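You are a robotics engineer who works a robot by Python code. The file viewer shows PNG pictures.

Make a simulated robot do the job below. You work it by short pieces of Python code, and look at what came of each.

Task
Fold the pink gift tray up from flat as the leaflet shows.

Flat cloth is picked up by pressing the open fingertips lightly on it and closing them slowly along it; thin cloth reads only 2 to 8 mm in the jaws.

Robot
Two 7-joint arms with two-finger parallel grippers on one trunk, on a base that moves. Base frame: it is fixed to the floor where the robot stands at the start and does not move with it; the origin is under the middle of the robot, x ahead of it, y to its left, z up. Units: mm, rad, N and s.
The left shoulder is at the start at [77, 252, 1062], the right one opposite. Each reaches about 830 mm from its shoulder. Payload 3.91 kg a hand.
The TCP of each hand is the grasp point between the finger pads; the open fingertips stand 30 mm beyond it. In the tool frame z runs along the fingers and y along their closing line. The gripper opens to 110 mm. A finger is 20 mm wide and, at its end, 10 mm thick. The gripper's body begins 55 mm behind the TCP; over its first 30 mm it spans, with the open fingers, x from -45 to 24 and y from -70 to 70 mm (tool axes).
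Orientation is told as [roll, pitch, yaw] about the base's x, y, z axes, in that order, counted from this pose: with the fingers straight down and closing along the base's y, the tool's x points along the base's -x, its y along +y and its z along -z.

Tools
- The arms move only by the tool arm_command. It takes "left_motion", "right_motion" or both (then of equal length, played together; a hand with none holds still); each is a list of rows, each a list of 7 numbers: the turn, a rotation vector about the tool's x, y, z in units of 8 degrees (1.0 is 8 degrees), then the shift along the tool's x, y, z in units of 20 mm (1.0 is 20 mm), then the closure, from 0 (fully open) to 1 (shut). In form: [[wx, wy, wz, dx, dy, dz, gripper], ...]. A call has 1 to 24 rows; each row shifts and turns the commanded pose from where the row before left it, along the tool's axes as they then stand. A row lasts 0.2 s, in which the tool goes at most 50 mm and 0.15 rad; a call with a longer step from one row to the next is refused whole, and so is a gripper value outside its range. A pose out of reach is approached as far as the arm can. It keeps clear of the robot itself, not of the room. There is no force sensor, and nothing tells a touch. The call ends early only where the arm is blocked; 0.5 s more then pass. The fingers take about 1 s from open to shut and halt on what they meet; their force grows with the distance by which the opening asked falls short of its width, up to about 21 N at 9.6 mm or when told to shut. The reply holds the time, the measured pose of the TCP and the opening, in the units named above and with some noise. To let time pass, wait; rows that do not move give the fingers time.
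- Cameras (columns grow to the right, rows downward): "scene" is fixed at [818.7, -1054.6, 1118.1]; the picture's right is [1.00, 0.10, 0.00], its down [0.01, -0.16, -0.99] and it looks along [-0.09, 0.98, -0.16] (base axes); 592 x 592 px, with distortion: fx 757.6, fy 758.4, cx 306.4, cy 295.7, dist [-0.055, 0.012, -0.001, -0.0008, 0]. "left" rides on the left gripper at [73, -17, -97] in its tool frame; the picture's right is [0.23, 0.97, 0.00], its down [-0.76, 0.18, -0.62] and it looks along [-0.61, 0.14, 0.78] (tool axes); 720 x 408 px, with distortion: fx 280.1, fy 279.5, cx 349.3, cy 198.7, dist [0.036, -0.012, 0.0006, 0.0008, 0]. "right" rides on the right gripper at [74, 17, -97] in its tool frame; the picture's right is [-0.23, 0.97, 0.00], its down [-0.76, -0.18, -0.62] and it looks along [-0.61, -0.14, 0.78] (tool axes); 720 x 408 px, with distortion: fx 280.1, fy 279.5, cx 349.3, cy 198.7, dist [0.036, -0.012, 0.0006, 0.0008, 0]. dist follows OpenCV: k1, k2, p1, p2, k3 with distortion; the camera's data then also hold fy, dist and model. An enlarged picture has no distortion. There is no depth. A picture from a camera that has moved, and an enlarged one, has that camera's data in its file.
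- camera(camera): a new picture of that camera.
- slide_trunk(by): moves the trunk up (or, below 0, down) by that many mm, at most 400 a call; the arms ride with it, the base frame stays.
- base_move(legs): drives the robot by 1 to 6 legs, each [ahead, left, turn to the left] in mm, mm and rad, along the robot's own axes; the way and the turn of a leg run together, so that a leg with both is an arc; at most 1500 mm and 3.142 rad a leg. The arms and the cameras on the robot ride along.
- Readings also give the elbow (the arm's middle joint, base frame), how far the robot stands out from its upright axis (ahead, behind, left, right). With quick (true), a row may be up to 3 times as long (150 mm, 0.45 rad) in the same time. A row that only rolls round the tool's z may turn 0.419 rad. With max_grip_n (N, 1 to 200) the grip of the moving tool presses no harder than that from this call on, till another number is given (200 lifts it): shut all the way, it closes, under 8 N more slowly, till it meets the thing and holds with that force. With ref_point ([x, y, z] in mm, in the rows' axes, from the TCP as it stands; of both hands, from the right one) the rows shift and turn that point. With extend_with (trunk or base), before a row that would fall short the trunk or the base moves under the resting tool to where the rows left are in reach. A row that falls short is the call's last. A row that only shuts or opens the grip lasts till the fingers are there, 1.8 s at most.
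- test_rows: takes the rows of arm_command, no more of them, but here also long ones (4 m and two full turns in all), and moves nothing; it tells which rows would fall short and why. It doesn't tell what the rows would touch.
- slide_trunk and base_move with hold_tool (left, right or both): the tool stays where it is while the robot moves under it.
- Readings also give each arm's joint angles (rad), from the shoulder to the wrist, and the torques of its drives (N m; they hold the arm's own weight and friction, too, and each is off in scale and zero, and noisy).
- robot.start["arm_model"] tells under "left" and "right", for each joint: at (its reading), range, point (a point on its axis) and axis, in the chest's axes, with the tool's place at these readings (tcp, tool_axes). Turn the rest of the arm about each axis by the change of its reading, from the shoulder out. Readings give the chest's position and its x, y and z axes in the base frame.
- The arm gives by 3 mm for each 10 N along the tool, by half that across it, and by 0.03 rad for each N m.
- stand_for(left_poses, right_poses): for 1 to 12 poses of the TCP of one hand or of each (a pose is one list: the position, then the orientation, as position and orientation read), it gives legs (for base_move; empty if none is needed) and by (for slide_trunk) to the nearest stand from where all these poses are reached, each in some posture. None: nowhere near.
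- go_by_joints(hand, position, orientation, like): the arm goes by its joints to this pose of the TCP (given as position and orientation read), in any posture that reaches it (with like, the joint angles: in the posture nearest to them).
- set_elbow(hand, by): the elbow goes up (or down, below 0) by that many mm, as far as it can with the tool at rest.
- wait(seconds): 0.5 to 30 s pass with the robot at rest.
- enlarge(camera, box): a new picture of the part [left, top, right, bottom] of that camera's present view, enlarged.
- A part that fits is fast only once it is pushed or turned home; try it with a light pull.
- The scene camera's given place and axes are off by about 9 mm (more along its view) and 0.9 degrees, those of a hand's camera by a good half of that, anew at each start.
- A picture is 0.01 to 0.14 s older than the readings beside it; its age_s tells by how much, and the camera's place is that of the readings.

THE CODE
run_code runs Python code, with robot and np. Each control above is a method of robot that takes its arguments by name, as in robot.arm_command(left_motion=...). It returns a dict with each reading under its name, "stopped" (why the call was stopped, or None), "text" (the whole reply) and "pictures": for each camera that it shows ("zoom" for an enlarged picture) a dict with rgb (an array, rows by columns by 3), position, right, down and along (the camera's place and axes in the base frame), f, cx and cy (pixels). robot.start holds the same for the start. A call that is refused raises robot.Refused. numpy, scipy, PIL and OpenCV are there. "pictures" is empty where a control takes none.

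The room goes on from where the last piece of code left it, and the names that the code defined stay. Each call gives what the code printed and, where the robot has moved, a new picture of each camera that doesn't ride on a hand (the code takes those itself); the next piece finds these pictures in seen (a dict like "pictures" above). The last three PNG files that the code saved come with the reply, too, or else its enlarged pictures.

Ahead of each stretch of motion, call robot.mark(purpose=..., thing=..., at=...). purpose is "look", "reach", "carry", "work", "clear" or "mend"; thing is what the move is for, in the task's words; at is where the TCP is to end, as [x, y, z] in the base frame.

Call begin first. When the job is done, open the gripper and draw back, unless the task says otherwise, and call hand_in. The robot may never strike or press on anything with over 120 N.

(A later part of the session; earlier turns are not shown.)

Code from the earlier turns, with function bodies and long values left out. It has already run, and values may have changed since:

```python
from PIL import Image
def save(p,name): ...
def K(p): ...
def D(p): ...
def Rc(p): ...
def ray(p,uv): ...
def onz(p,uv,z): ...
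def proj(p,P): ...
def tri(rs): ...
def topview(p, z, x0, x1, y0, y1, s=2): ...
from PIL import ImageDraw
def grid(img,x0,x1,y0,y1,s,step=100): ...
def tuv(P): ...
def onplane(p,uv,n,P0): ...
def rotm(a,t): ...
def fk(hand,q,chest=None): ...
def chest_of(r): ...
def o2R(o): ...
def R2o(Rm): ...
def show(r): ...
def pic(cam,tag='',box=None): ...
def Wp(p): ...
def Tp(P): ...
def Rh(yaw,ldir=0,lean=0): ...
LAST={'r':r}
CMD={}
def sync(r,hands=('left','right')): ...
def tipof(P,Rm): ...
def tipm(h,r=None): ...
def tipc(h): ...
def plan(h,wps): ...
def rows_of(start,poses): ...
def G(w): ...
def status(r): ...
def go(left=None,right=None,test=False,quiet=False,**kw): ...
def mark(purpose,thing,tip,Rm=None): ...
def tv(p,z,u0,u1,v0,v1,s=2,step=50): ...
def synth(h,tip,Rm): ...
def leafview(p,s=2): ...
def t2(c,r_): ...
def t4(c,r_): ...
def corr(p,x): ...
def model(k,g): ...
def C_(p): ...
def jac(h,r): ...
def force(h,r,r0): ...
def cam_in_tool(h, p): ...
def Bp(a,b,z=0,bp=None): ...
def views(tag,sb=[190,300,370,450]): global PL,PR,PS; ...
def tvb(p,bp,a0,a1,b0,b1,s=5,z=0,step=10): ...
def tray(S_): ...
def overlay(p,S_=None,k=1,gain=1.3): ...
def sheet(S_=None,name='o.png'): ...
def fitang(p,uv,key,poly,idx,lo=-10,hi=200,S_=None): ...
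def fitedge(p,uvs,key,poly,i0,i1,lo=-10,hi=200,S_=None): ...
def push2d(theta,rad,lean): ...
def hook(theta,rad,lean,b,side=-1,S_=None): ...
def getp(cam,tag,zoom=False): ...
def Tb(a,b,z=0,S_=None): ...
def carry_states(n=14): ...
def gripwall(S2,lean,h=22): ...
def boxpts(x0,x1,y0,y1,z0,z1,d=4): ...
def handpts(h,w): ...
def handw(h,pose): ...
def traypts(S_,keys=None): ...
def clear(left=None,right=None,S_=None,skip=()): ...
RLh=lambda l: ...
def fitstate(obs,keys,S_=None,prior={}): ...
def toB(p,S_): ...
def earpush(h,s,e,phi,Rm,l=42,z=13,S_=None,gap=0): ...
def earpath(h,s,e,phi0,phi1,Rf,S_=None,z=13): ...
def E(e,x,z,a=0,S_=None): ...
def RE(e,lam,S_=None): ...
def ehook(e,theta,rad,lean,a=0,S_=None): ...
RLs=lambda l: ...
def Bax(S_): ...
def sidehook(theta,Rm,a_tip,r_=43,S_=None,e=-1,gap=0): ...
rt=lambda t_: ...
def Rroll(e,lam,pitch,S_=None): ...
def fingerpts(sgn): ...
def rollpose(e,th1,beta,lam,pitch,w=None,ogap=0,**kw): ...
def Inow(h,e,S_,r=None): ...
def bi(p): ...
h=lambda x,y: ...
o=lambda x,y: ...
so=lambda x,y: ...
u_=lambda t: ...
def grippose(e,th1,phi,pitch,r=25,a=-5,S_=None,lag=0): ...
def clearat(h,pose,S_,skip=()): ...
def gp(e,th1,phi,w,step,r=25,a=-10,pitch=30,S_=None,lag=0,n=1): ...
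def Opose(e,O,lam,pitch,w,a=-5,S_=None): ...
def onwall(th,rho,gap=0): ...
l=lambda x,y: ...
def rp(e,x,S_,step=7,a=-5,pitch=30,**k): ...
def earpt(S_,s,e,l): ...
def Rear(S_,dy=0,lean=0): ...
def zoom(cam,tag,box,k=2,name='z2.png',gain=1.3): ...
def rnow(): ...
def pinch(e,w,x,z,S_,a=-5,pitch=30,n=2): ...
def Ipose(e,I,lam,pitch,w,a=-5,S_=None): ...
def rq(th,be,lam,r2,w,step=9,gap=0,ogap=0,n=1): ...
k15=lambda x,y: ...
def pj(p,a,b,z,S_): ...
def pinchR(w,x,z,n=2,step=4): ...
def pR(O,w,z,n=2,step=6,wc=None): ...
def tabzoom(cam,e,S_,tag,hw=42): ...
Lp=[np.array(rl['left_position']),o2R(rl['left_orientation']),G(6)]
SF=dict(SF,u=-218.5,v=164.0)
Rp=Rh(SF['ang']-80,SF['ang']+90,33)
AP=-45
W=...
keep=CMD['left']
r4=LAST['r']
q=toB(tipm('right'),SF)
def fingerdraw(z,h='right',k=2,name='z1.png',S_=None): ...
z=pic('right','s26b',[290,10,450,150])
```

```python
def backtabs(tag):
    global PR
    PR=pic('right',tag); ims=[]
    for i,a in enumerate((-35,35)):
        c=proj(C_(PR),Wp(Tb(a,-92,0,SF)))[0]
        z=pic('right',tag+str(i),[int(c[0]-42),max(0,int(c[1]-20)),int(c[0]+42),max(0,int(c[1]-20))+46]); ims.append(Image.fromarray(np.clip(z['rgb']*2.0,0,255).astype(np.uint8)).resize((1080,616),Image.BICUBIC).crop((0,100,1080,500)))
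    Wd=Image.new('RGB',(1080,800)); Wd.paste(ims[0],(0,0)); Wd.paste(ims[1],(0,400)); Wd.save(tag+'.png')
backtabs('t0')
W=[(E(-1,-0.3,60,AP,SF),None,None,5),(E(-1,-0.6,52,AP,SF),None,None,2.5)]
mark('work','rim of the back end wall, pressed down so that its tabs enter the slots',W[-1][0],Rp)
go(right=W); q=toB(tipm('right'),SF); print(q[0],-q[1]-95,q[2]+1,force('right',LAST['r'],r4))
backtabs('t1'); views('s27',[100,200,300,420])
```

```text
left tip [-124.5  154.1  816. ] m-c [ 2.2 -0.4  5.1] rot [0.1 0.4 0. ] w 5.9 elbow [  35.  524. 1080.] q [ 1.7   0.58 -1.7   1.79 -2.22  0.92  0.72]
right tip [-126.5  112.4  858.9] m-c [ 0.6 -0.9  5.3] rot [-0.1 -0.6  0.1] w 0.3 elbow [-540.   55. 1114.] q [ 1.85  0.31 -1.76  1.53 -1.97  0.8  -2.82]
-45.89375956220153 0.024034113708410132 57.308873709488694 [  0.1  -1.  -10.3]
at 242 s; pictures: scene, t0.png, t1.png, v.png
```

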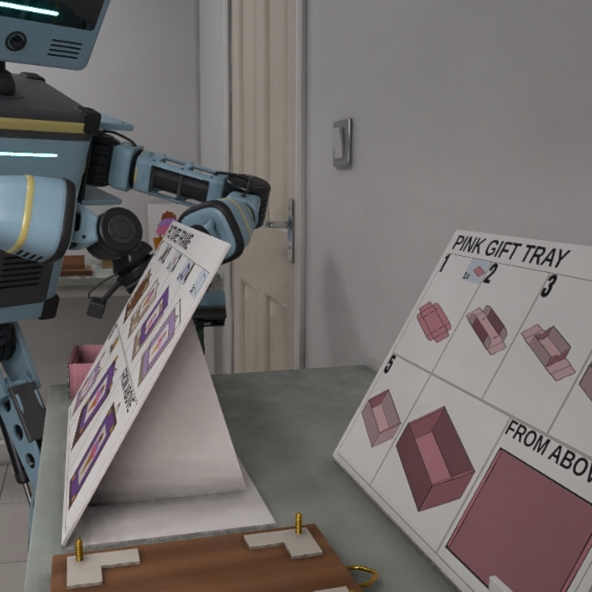

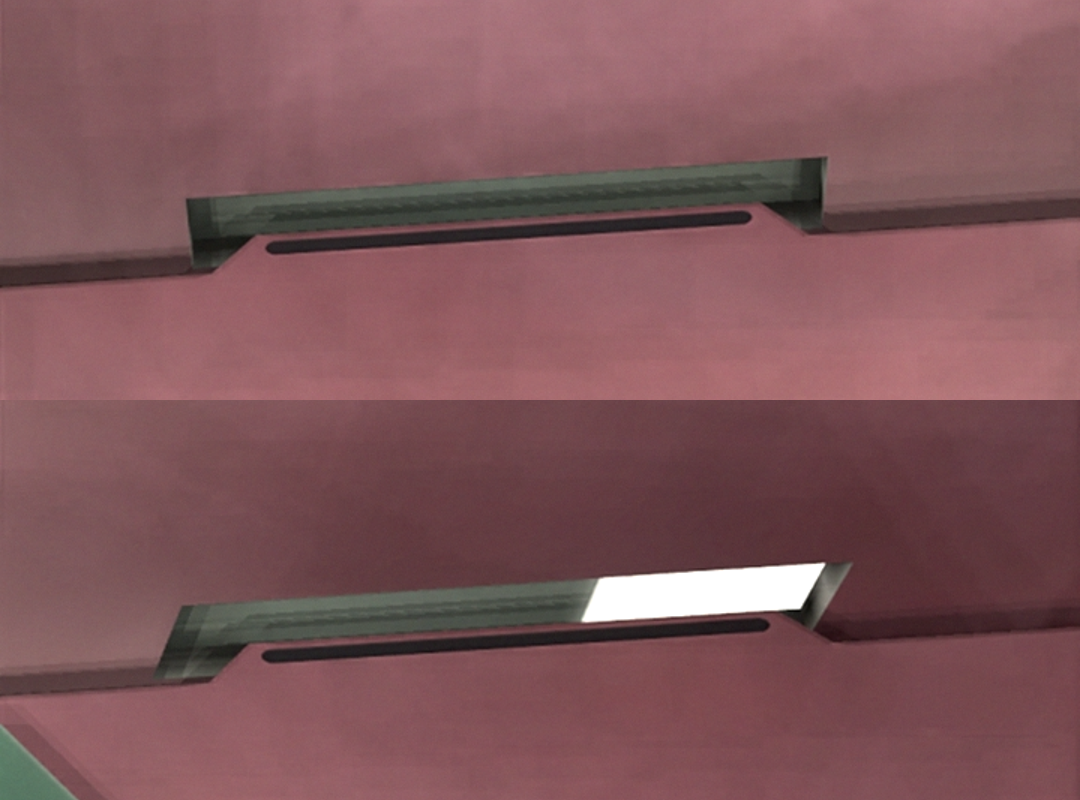

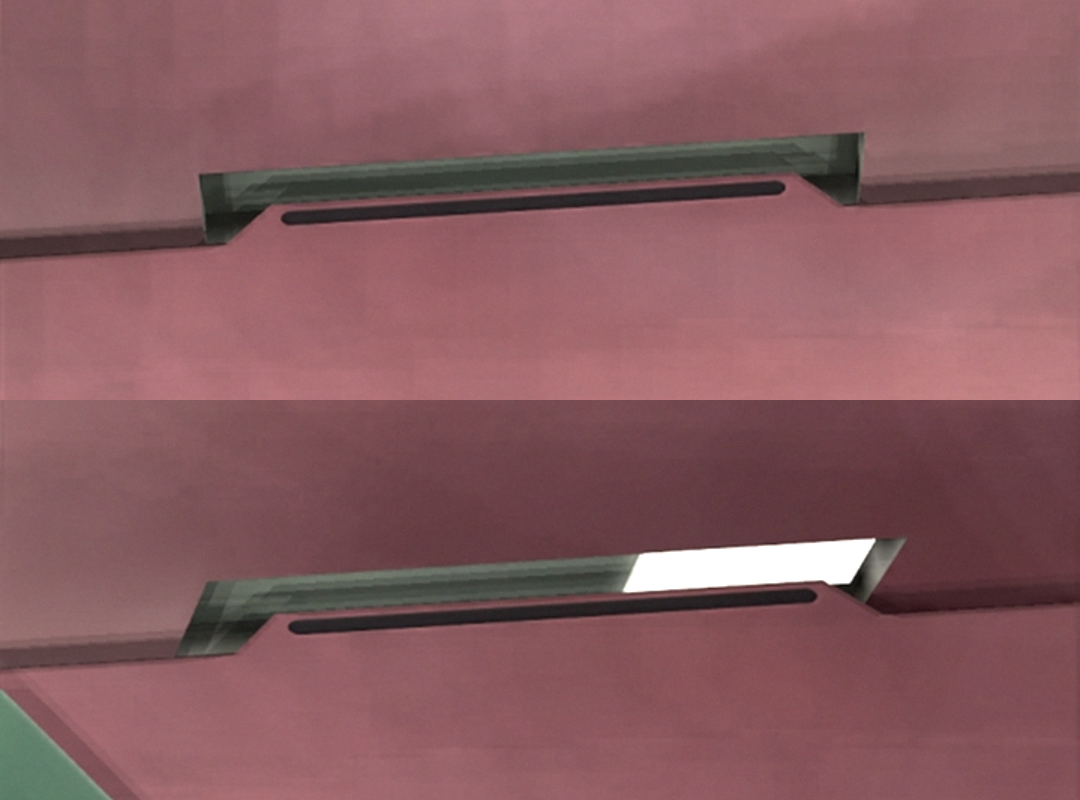

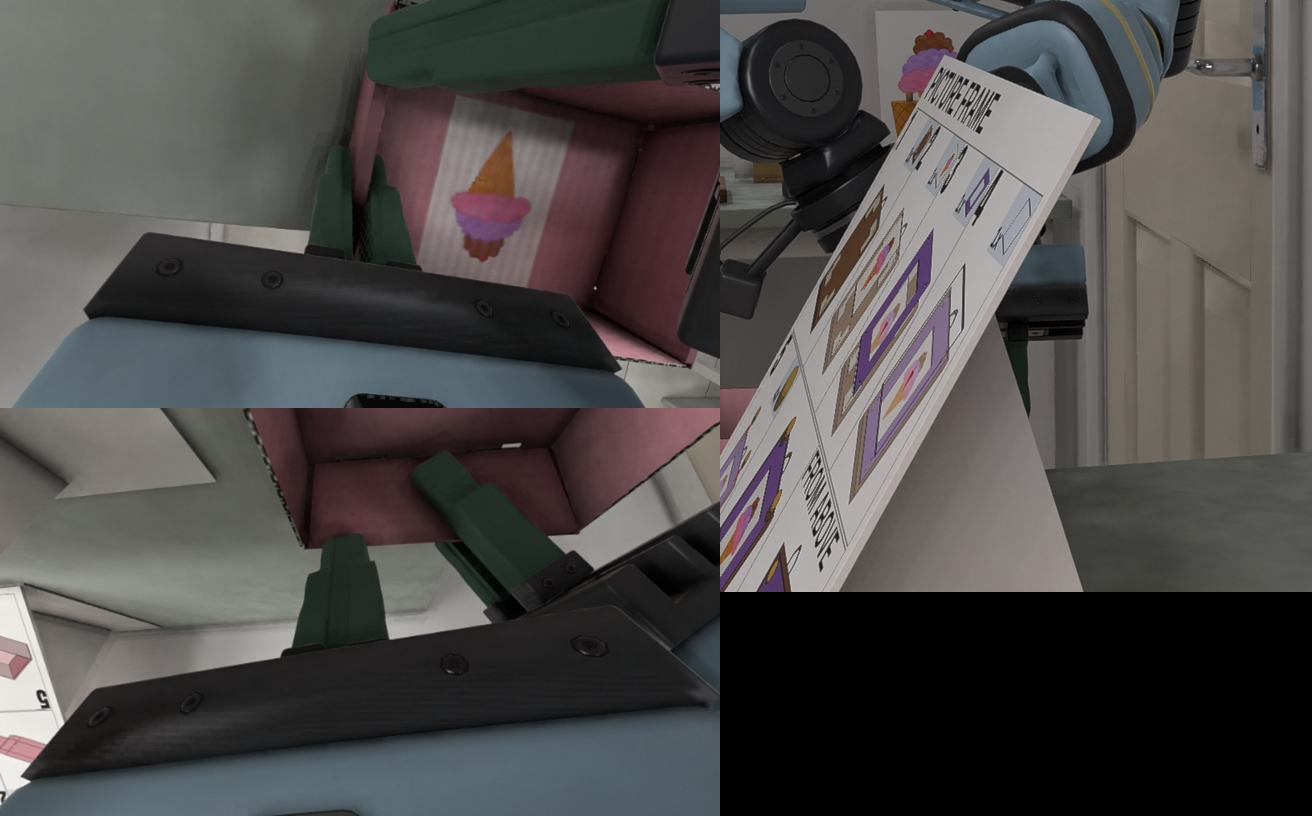

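```python
tl=tipc('left')
go(right=[(E(-1,-1.2,48.5,AP,SF),None,None,2),(E(-1,-1.4,48,AP,SF),None,None,2,4)],left=[(tl,None,1.0,2,2),(tl+[0,0,2],None,G(7.5),2,4)])
q=toB(tipm('right'),SF); print(q[0],-q[1]-95,q[2]+1,force('right',LAST['r'],r4),Inow('left',-1,SF))
backtabs('t1'); views('s28',[100,200,300,420])
```

```text
left tip [-125.9  155.8  812.9] m-c [ 0.9  1.3 -0. ] rot [-0.1  0.3 -0. ] w 6.9 elbow [  35.  523. 1079.] q [ 1.7   0.58 -1.7   1.78 -2.22  0.92  0.71]
right tip [-125.4  112.3  855.4] m-c [ 2.4 -1.1  5.8] rot [-0.  -0.7 -0. ] w 0.3 elbow [-539.   59. 1114.] q [ 1.84  0.32 -1.76  1.53 -1.98  0.8  -2.82]
-45.934490588348254 1.1049741094493868 53.83354013142912 [  3.4  -0.1 -14.1] [[-5.5, 6.3], [1.4, 6.2]]
at 245 s; pictures: scene, t1.png, v.png
```

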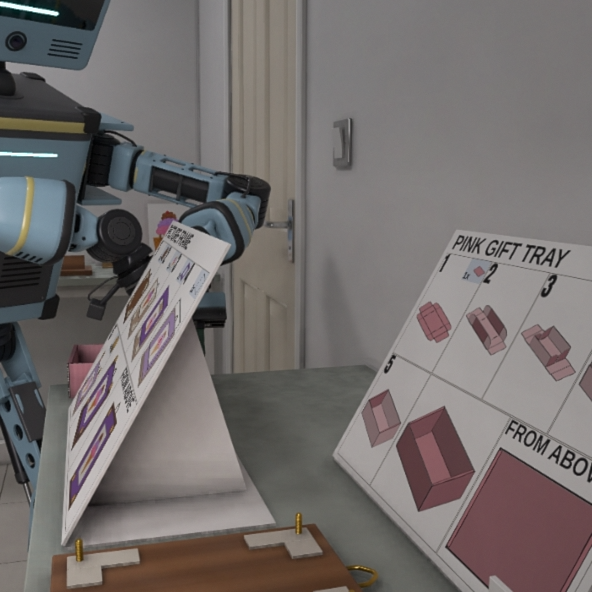

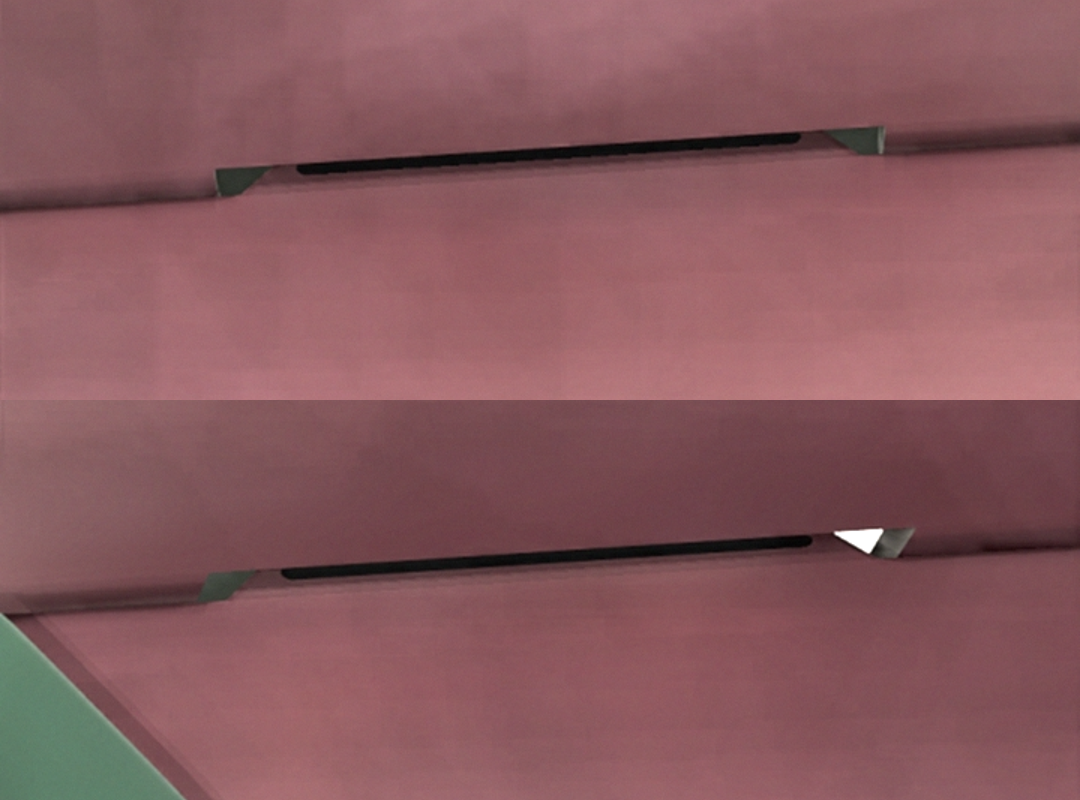

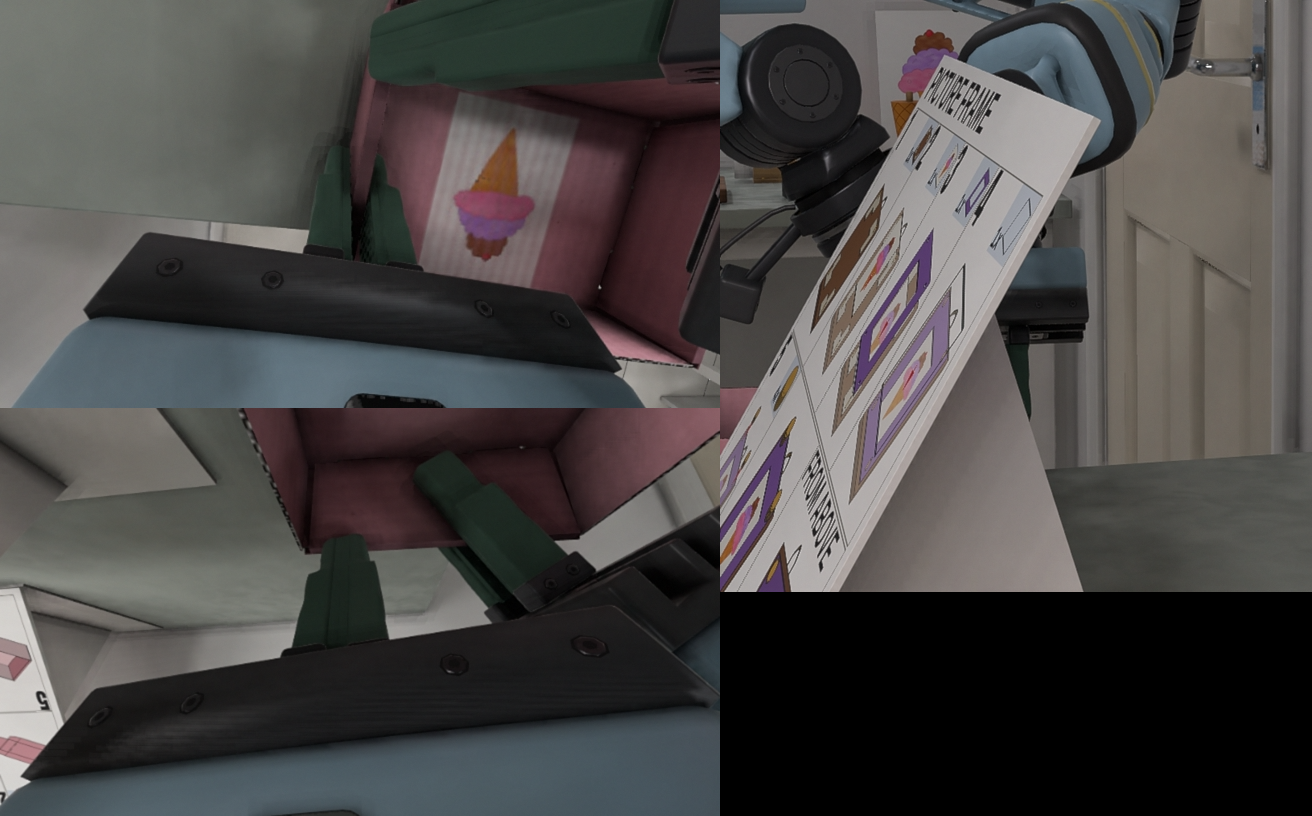

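```python
go(right=[(E(-1,-2.2,45.5,AP,SF),None,None,1.5)]); q=toB(tipm('right'),SF); print(q[0],-q[1]-95,q[2]+1,force('right',LAST['r'],r4))
robot.wait(seconds=5); backtabs('t0')
W=[(E(-1,-2,62,AP,SF),None,None,6),(E(-1,-14,74,AP+6,SF),None,None,14)]
mark('clear','rim of the back end wall',W[-1][0],Rp)
go(right=W); backtabs('t1'); views('s29',[100,200,300,420])
```

```text
left tip [-126.1  155.8  812.9] m-c [ 0.7  1.3 -0. ] rot [-0.2  0.3 -0. ] w 6.6 elbow [  35.  523. 1078.] q [ 1.7   0.58 -1.7   1.78 -2.22  0.92  0.71]
right tip [-125.4  112.2  855.4] m-c [ 3.2 -1.2  8.3] rot [ 0.  -0.9 -0. ] w 0.3 elbow [-542.   59. 1112.] q [ 1.84  0.32 -1.76  1.53 -1.98  0.79 -2.82]
-46.01264956716517 1.0565363279618794 53.78535047873106 [  0.7  -0.7 -16.7]
left tip [-124.7  154.7  813.6] m-c [2.1 0.1 0.7] rot [-0.2  0.3 -0. ] w 6.5 elbow [  34.  523. 1079.] q [ 1.7   0.58 -1.69  1.78 -2.22  0.92  0.71]
right tip [-138.   119.5  873.2] m-c [ 2.1 -0.6 -2.4] rot [-0.2 -0.1  0.2] w 0.3 elbow [-551.   55. 1124.] q [ 1.88  0.35 -1.75  1.62 -1.98  0.84 -2.77]
at 252 s; pictures: scene, t0.png, t1.png, v.png
```

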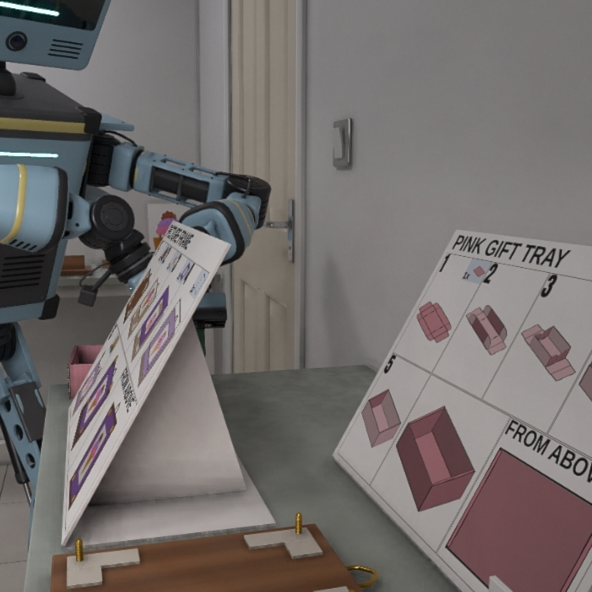

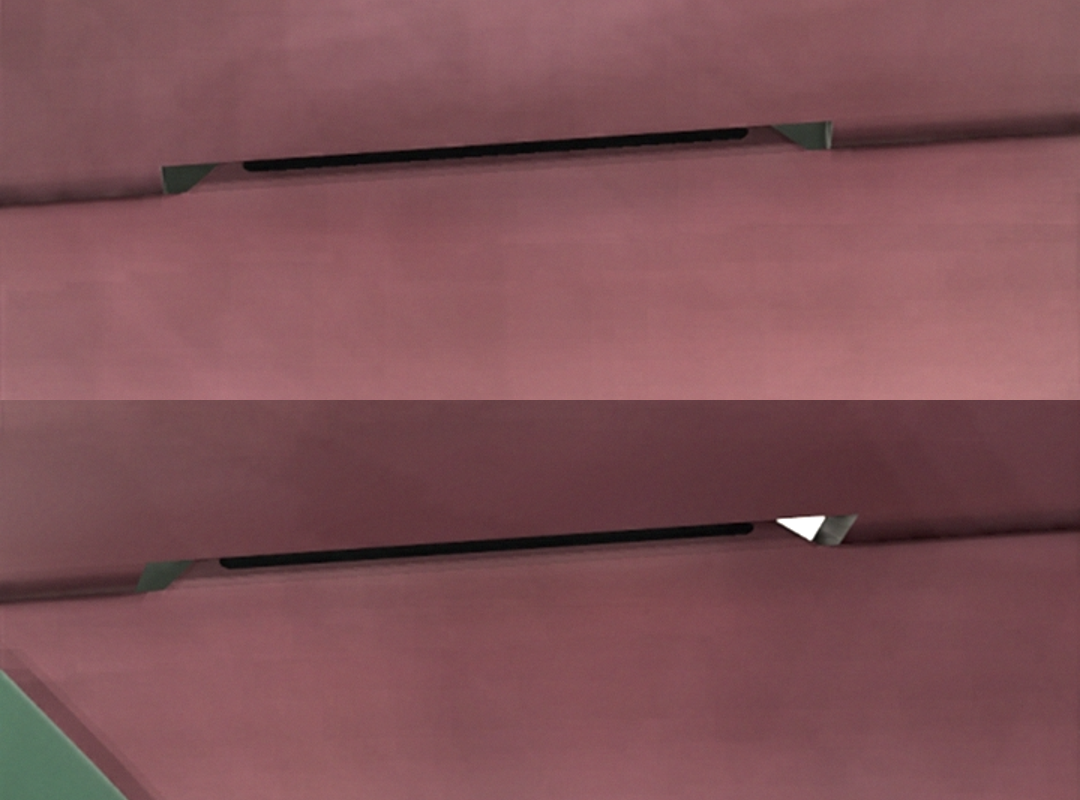

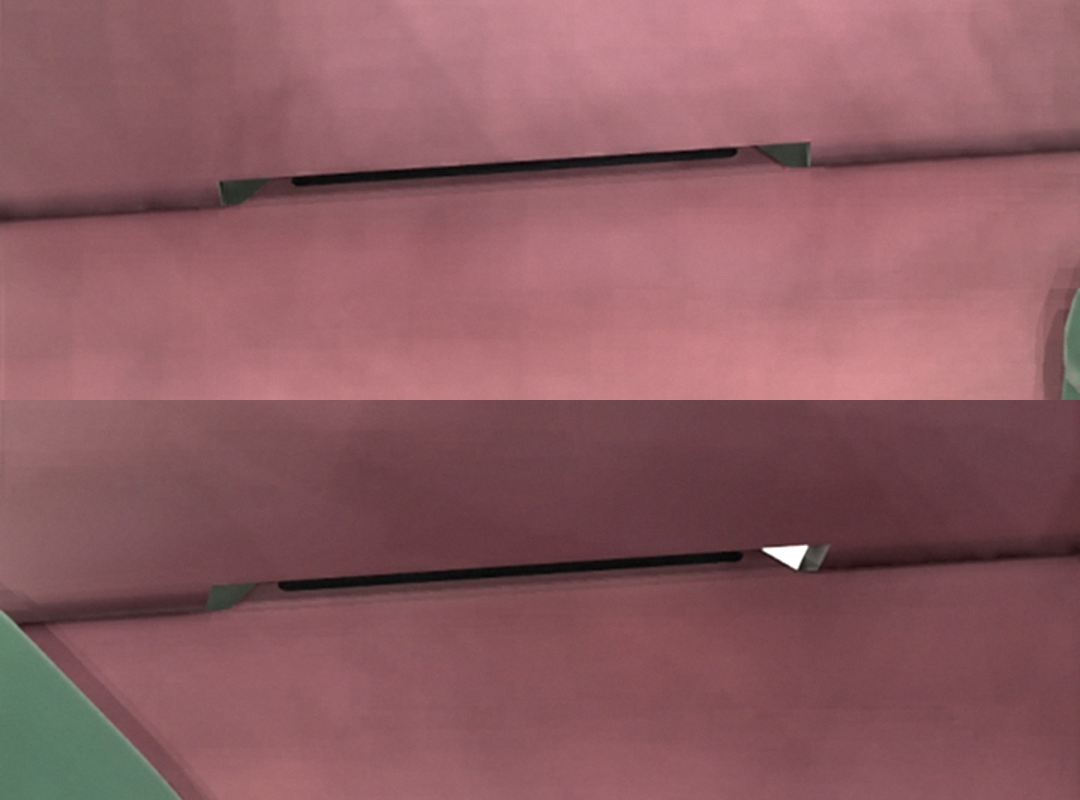

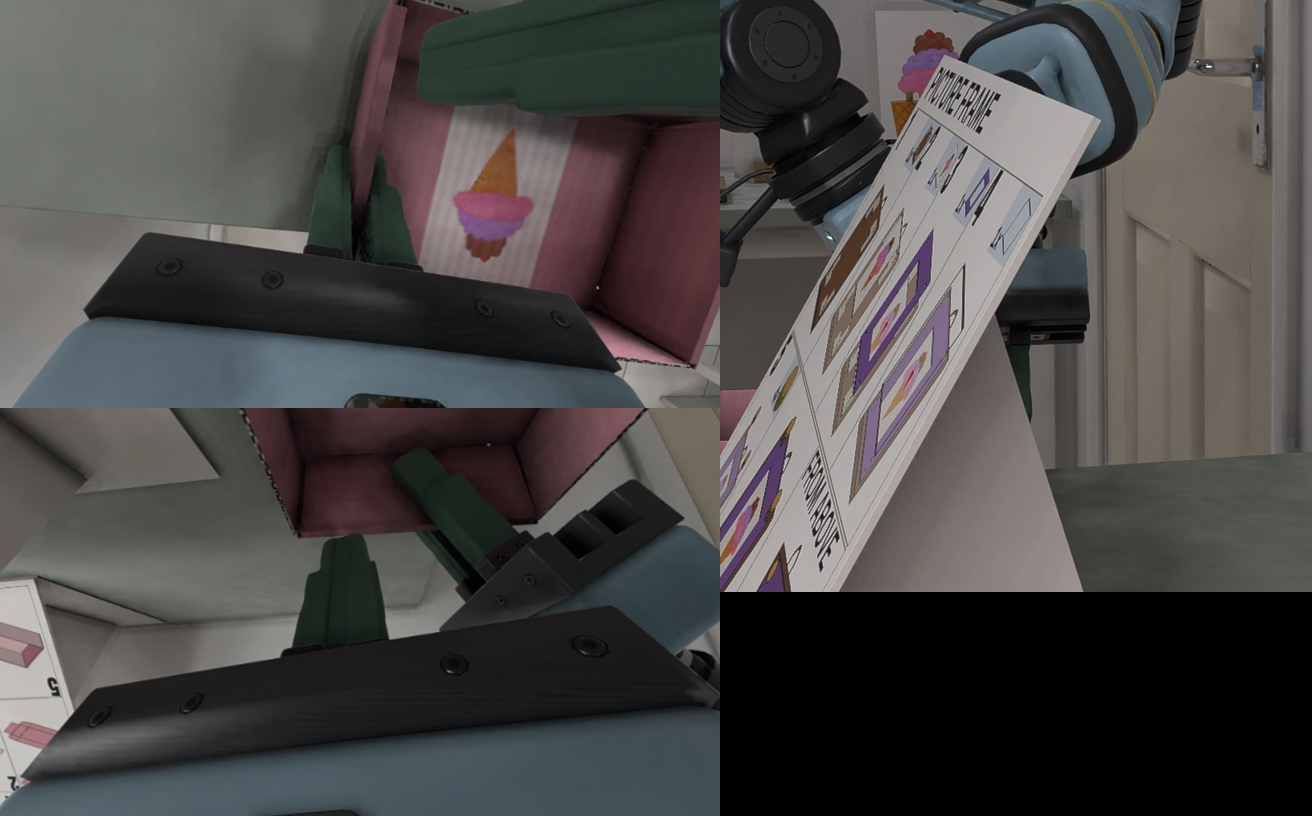

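```python
tl=tipc('left')
mark('clear','back end wall, to see that it holds by itself',tl,CMD['left'][1])
go(left=[(tl+[0,0,1],None,G(16),3,3)]); robot.wait(seconds=3)
backtabs('t1'); views('s30',[100,200,300,420]); zoom('left','s30a',[595,135,685,215],k=1.5,name='z1.png',gain=1.7)
```

```text
left tip [-125.4  154.7  814.1] m-c [1.4 0.2 0.2] rot [-0.   0.3 -0.1] w 15.7 elbow [  35.  522. 1083.] q [ 1.71  0.58 -1.71  1.79 -2.22  0.92  0.73]
right tip [-137.9  119.1  873. ] m-c [ 2.1 -1.  -2.6] rot [-0.2 -0.1  0.2] w 0.3 elbow [-551.   55. 1124.] q [ 1.88  0.35 -1.75  1.62 -1.98  0.84 -2.77]
at 256 s; pictures: scene, t1.png, v.png, z1.png
```

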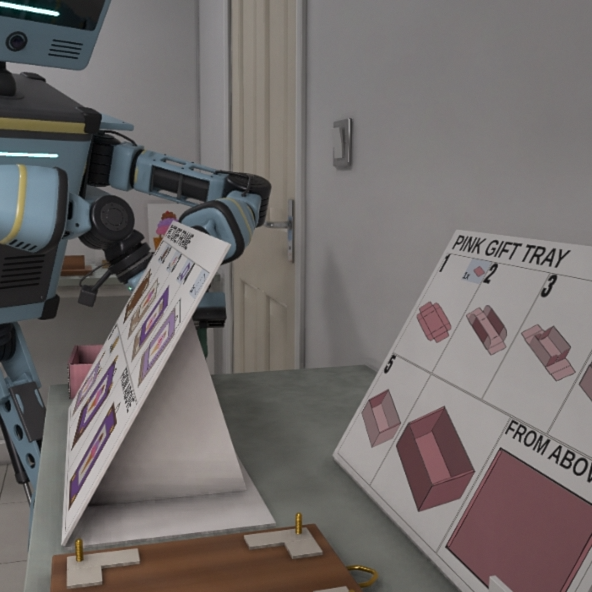

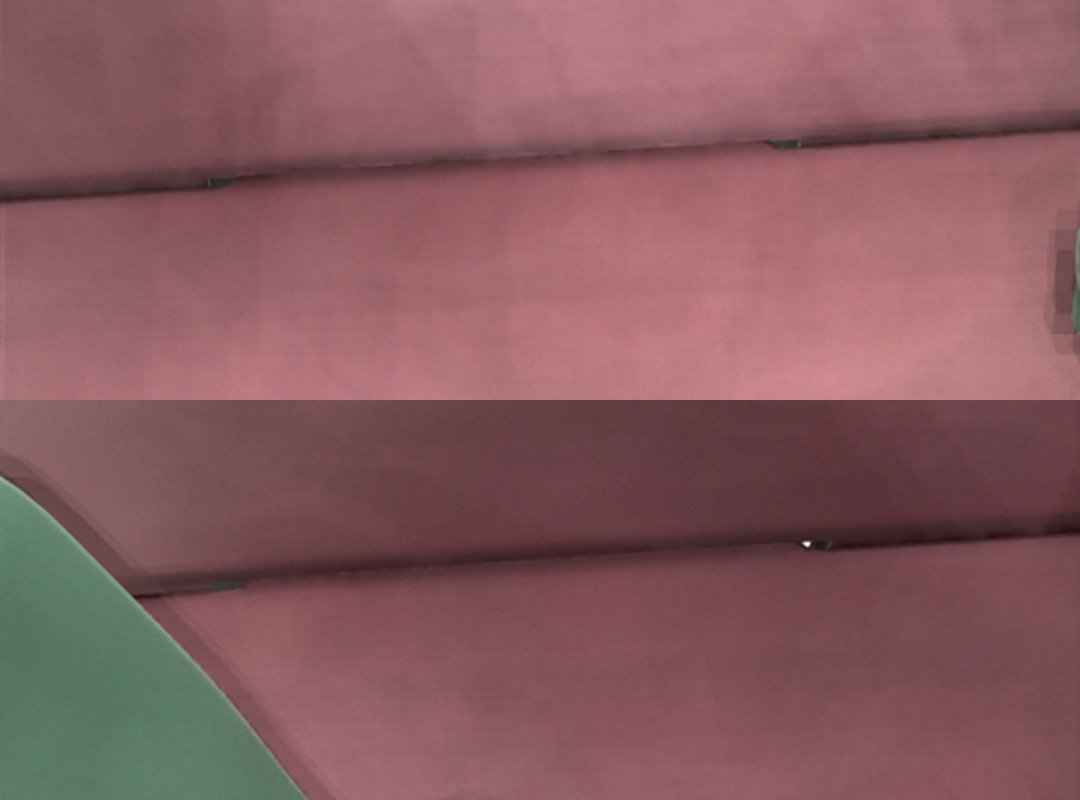

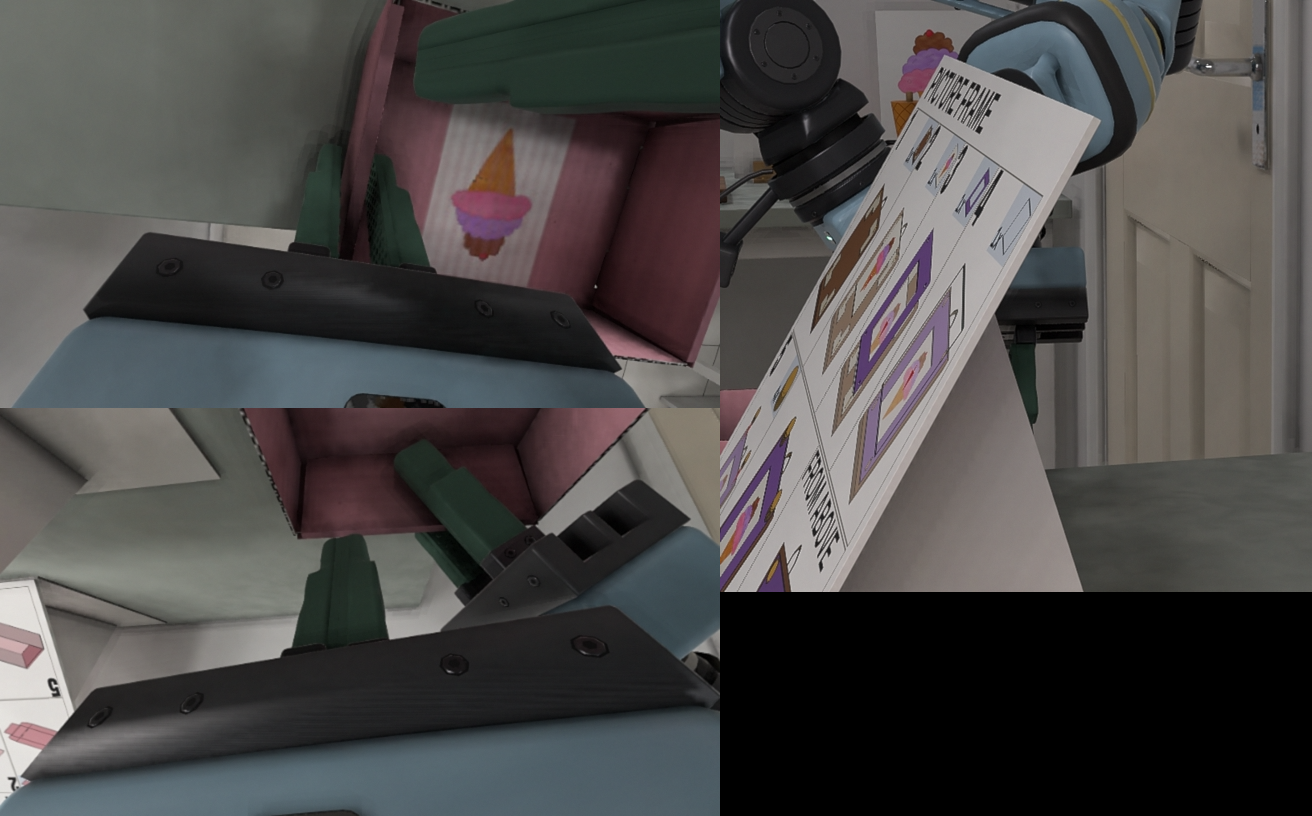

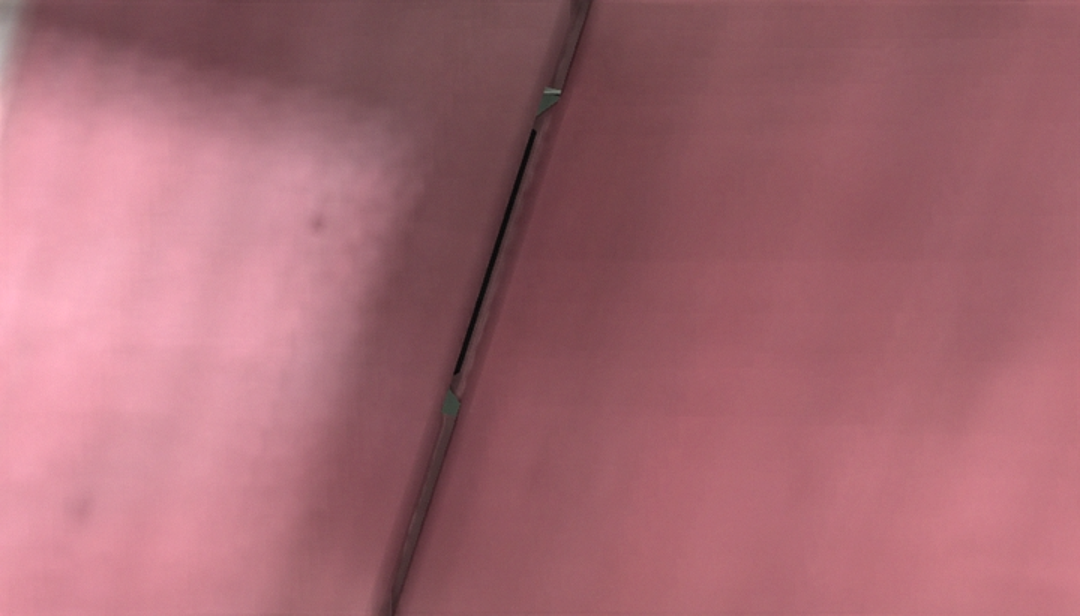

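```python
za=zoom('left','s30b',[605,150,655,200],k=2,name='z1.png',gain=1.9); zb=zoom('left','s30c',[575,250,625,300],k=2,name='z2.png',gain=2.2)
def pj2(p,a,b,z,S_): return ((proj(C_(p),Wp(Tb(a,b,z-1,S_)))[0]+.25)*2).round(0)
for p,a in ((za,-35),(zb,35)):
    o_=pj2(p,a,89.1,1,SF); print('per mm z',pj2(p,a,89.1,2,SF)-o_,'per mm b',pj2(p,a,90.1,1,SF)-o_,'per mm a',pj2(p,a+1,89.1,1,SF)-o_)
zoom('left','s30d',[365,0,435,50],k=1.5,name='z3.png',gain=1.6)
```

```text
per mm z [28.  1.] per mm b [21.  4.] per mm a [-8. 25.]
per mm z [24. 10.] per mm b [21.  4.] per mm a [-7. 23.]
at 256 s; pictures: z1.png, z2.png, z3.png
```

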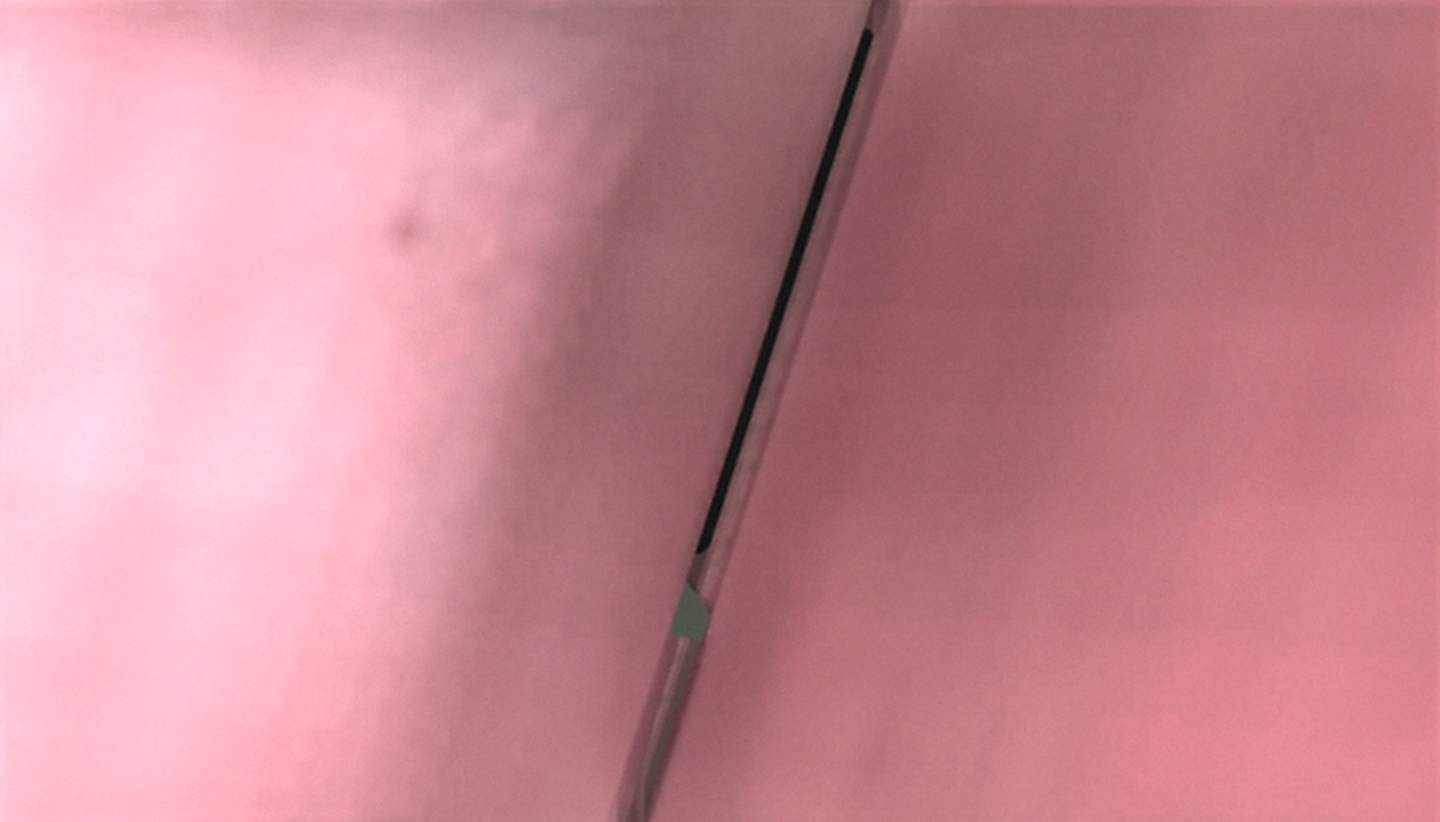

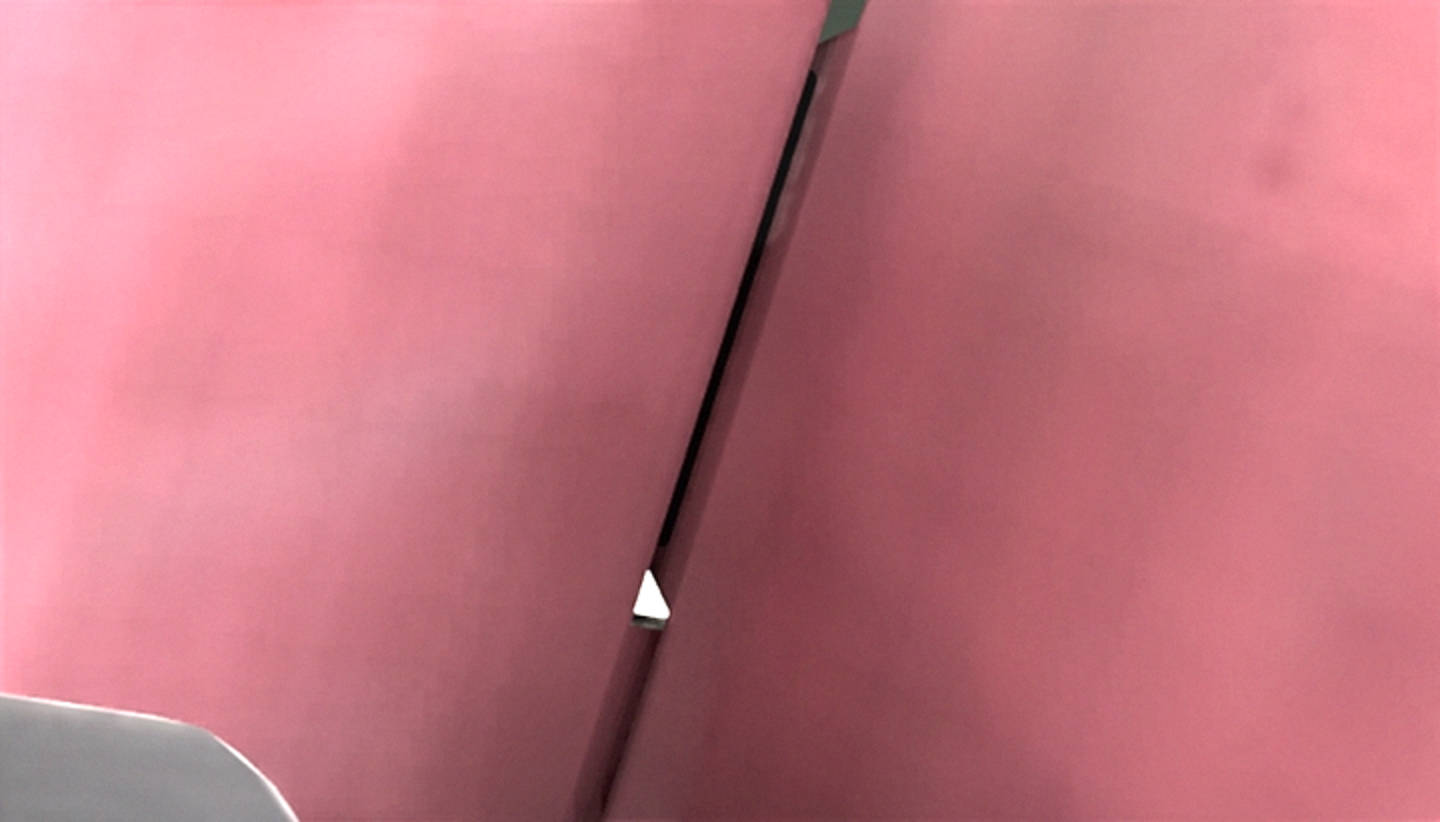

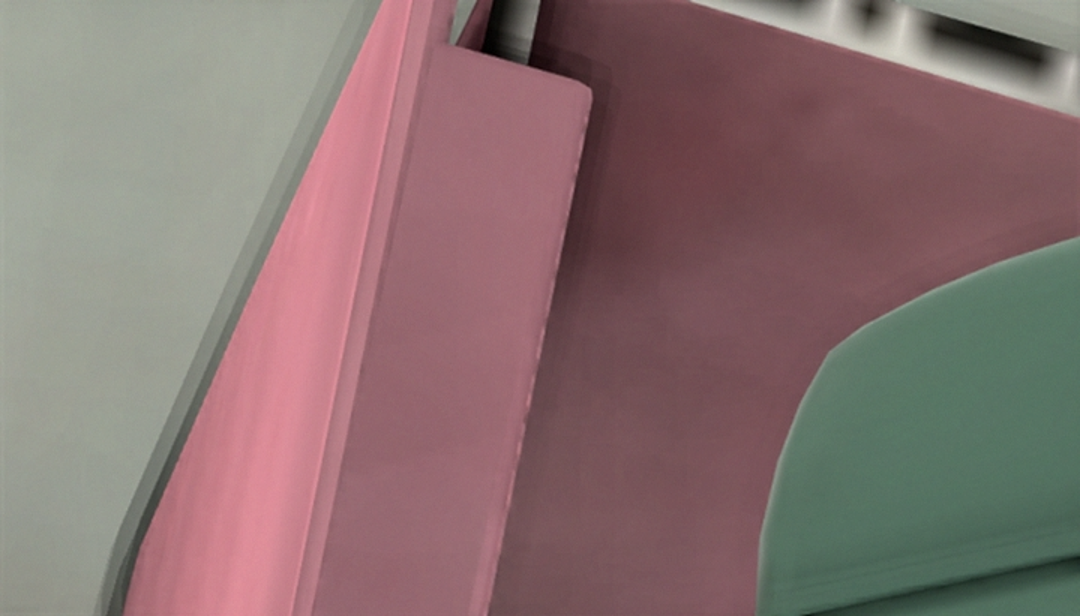

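```python
SF=dict(SF,rm=92,fm=88,rp=85,fp=95,op=89)
Rq=Rh(SF['ang']-95,SF['ang']-90,12)
W=[(Tb(-22,0,86,SF),Rh(SF['ang']-87,SF['ang']+90,14),1.0,28),(E(1,-6,68,-8,SF)+[-1,0,0],Rq,1.0,24),(E(1,-3.5,59,-8,SF)+[-1,0,0],None,None,8)]
W2=[(E(1,-3.5,48,-8,SF)+[-1,0,0],None,None,3)]
keep=CMD['left']; clear(right=W,S_=SF,skip=('emm','epm','emp','epp','floor','om','fm')); go(right=W+W2,test=True)
```

```text
9 rows; clearances <30: {'hands': (29.8, 0), 'lf:table': (8.9, 0), 'lf:rm': (5.2, 0), 'lb:wp': (23.0, 0), 'lb:rm': (21.7, 0), 'rf:op': (7.3, 8), 'rf:rp': (6.1, 8), 'rf:fp': (6.0, 8)}
13 rows: every row is in reach
at 256 s; pictures: scene
```

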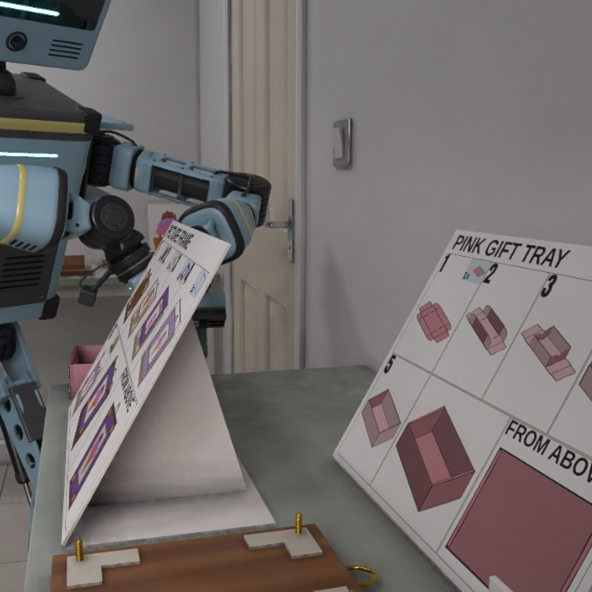

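```python
def fronttabs(tag,S_=None):
    global PL
    PL=pic('left',tag); ims=[]
    for i,a in enumerate((-35,35)):
        c=proj(C_(PL),Wp(Tb(a,90,0,S_ or SF)))[0]; x0=int(np.clip(c[0]-35,0,650)); y0=int(np.clip(c[1]-30,0,348))
        z=pic('left',tag+str(i),[x0,y0,x0+70,y0+60]); ims.append(Image.fromarray(np.clip(z['rgb']*1.9,0,255).astype(np.uint8)).resize((1440,822),Image.BICUBIC).crop((400,0,1040,822)))
    Wd=Image.new('RGB',(1280,822)); Wd.paste(ims[0],(0,0)); Wd.paste(ims[1],(640,0)); Wd.save(tag+'.png')
mark('reach','rim of the front end wall',W[-1][0],Rq)
go(right=W,quiet=True); r4=LAST['r']; q=toB(tipm('right'),SF); print(q[0],q[1]-95,q[2]+1); fronttabs('t0')
assert -8<q[1]-95<1.5
mark('work','rim of the front end wall, pressed down so that its tabs go home',W2[-1][0],Rq)
go(right=W2); q=toB(tipm('right'),SF); print(q[0],q[1]-95,q[2]+1,force('right',LAST['r'],r4))
fronttabs('t1'); views('s31',[0,270,180,450])
```

```text
-8.29815459645174 -4.590886679703345 57.96118507970084
left tip [-125.6  155.2  813.9] m-c [ 1.1  0.6 -0. ] rot [-0.1  0.3 -0. ] w 15.7 elbow [  35.  522. 1083.] q [ 1.71  0.58 -1.71  1.79 -2.22  0.92  0.73]
right tip [-308.8  160.6  852.6] m-c [ 2.6 -1.   3. ] rot [-0.3 -0.1  0.3] w 0.3 elbow [-538.   54. 1159.] q [ 1.99  0.32 -1.86  1.72 -1.51  1.46 -2.56]
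-8.949442370758756 -5.117716943062376 51.04374611771277 [ -0.3   0.4 -11.3]
at 260 s; pictures: scene, t0.png, t1.png, v.png
```

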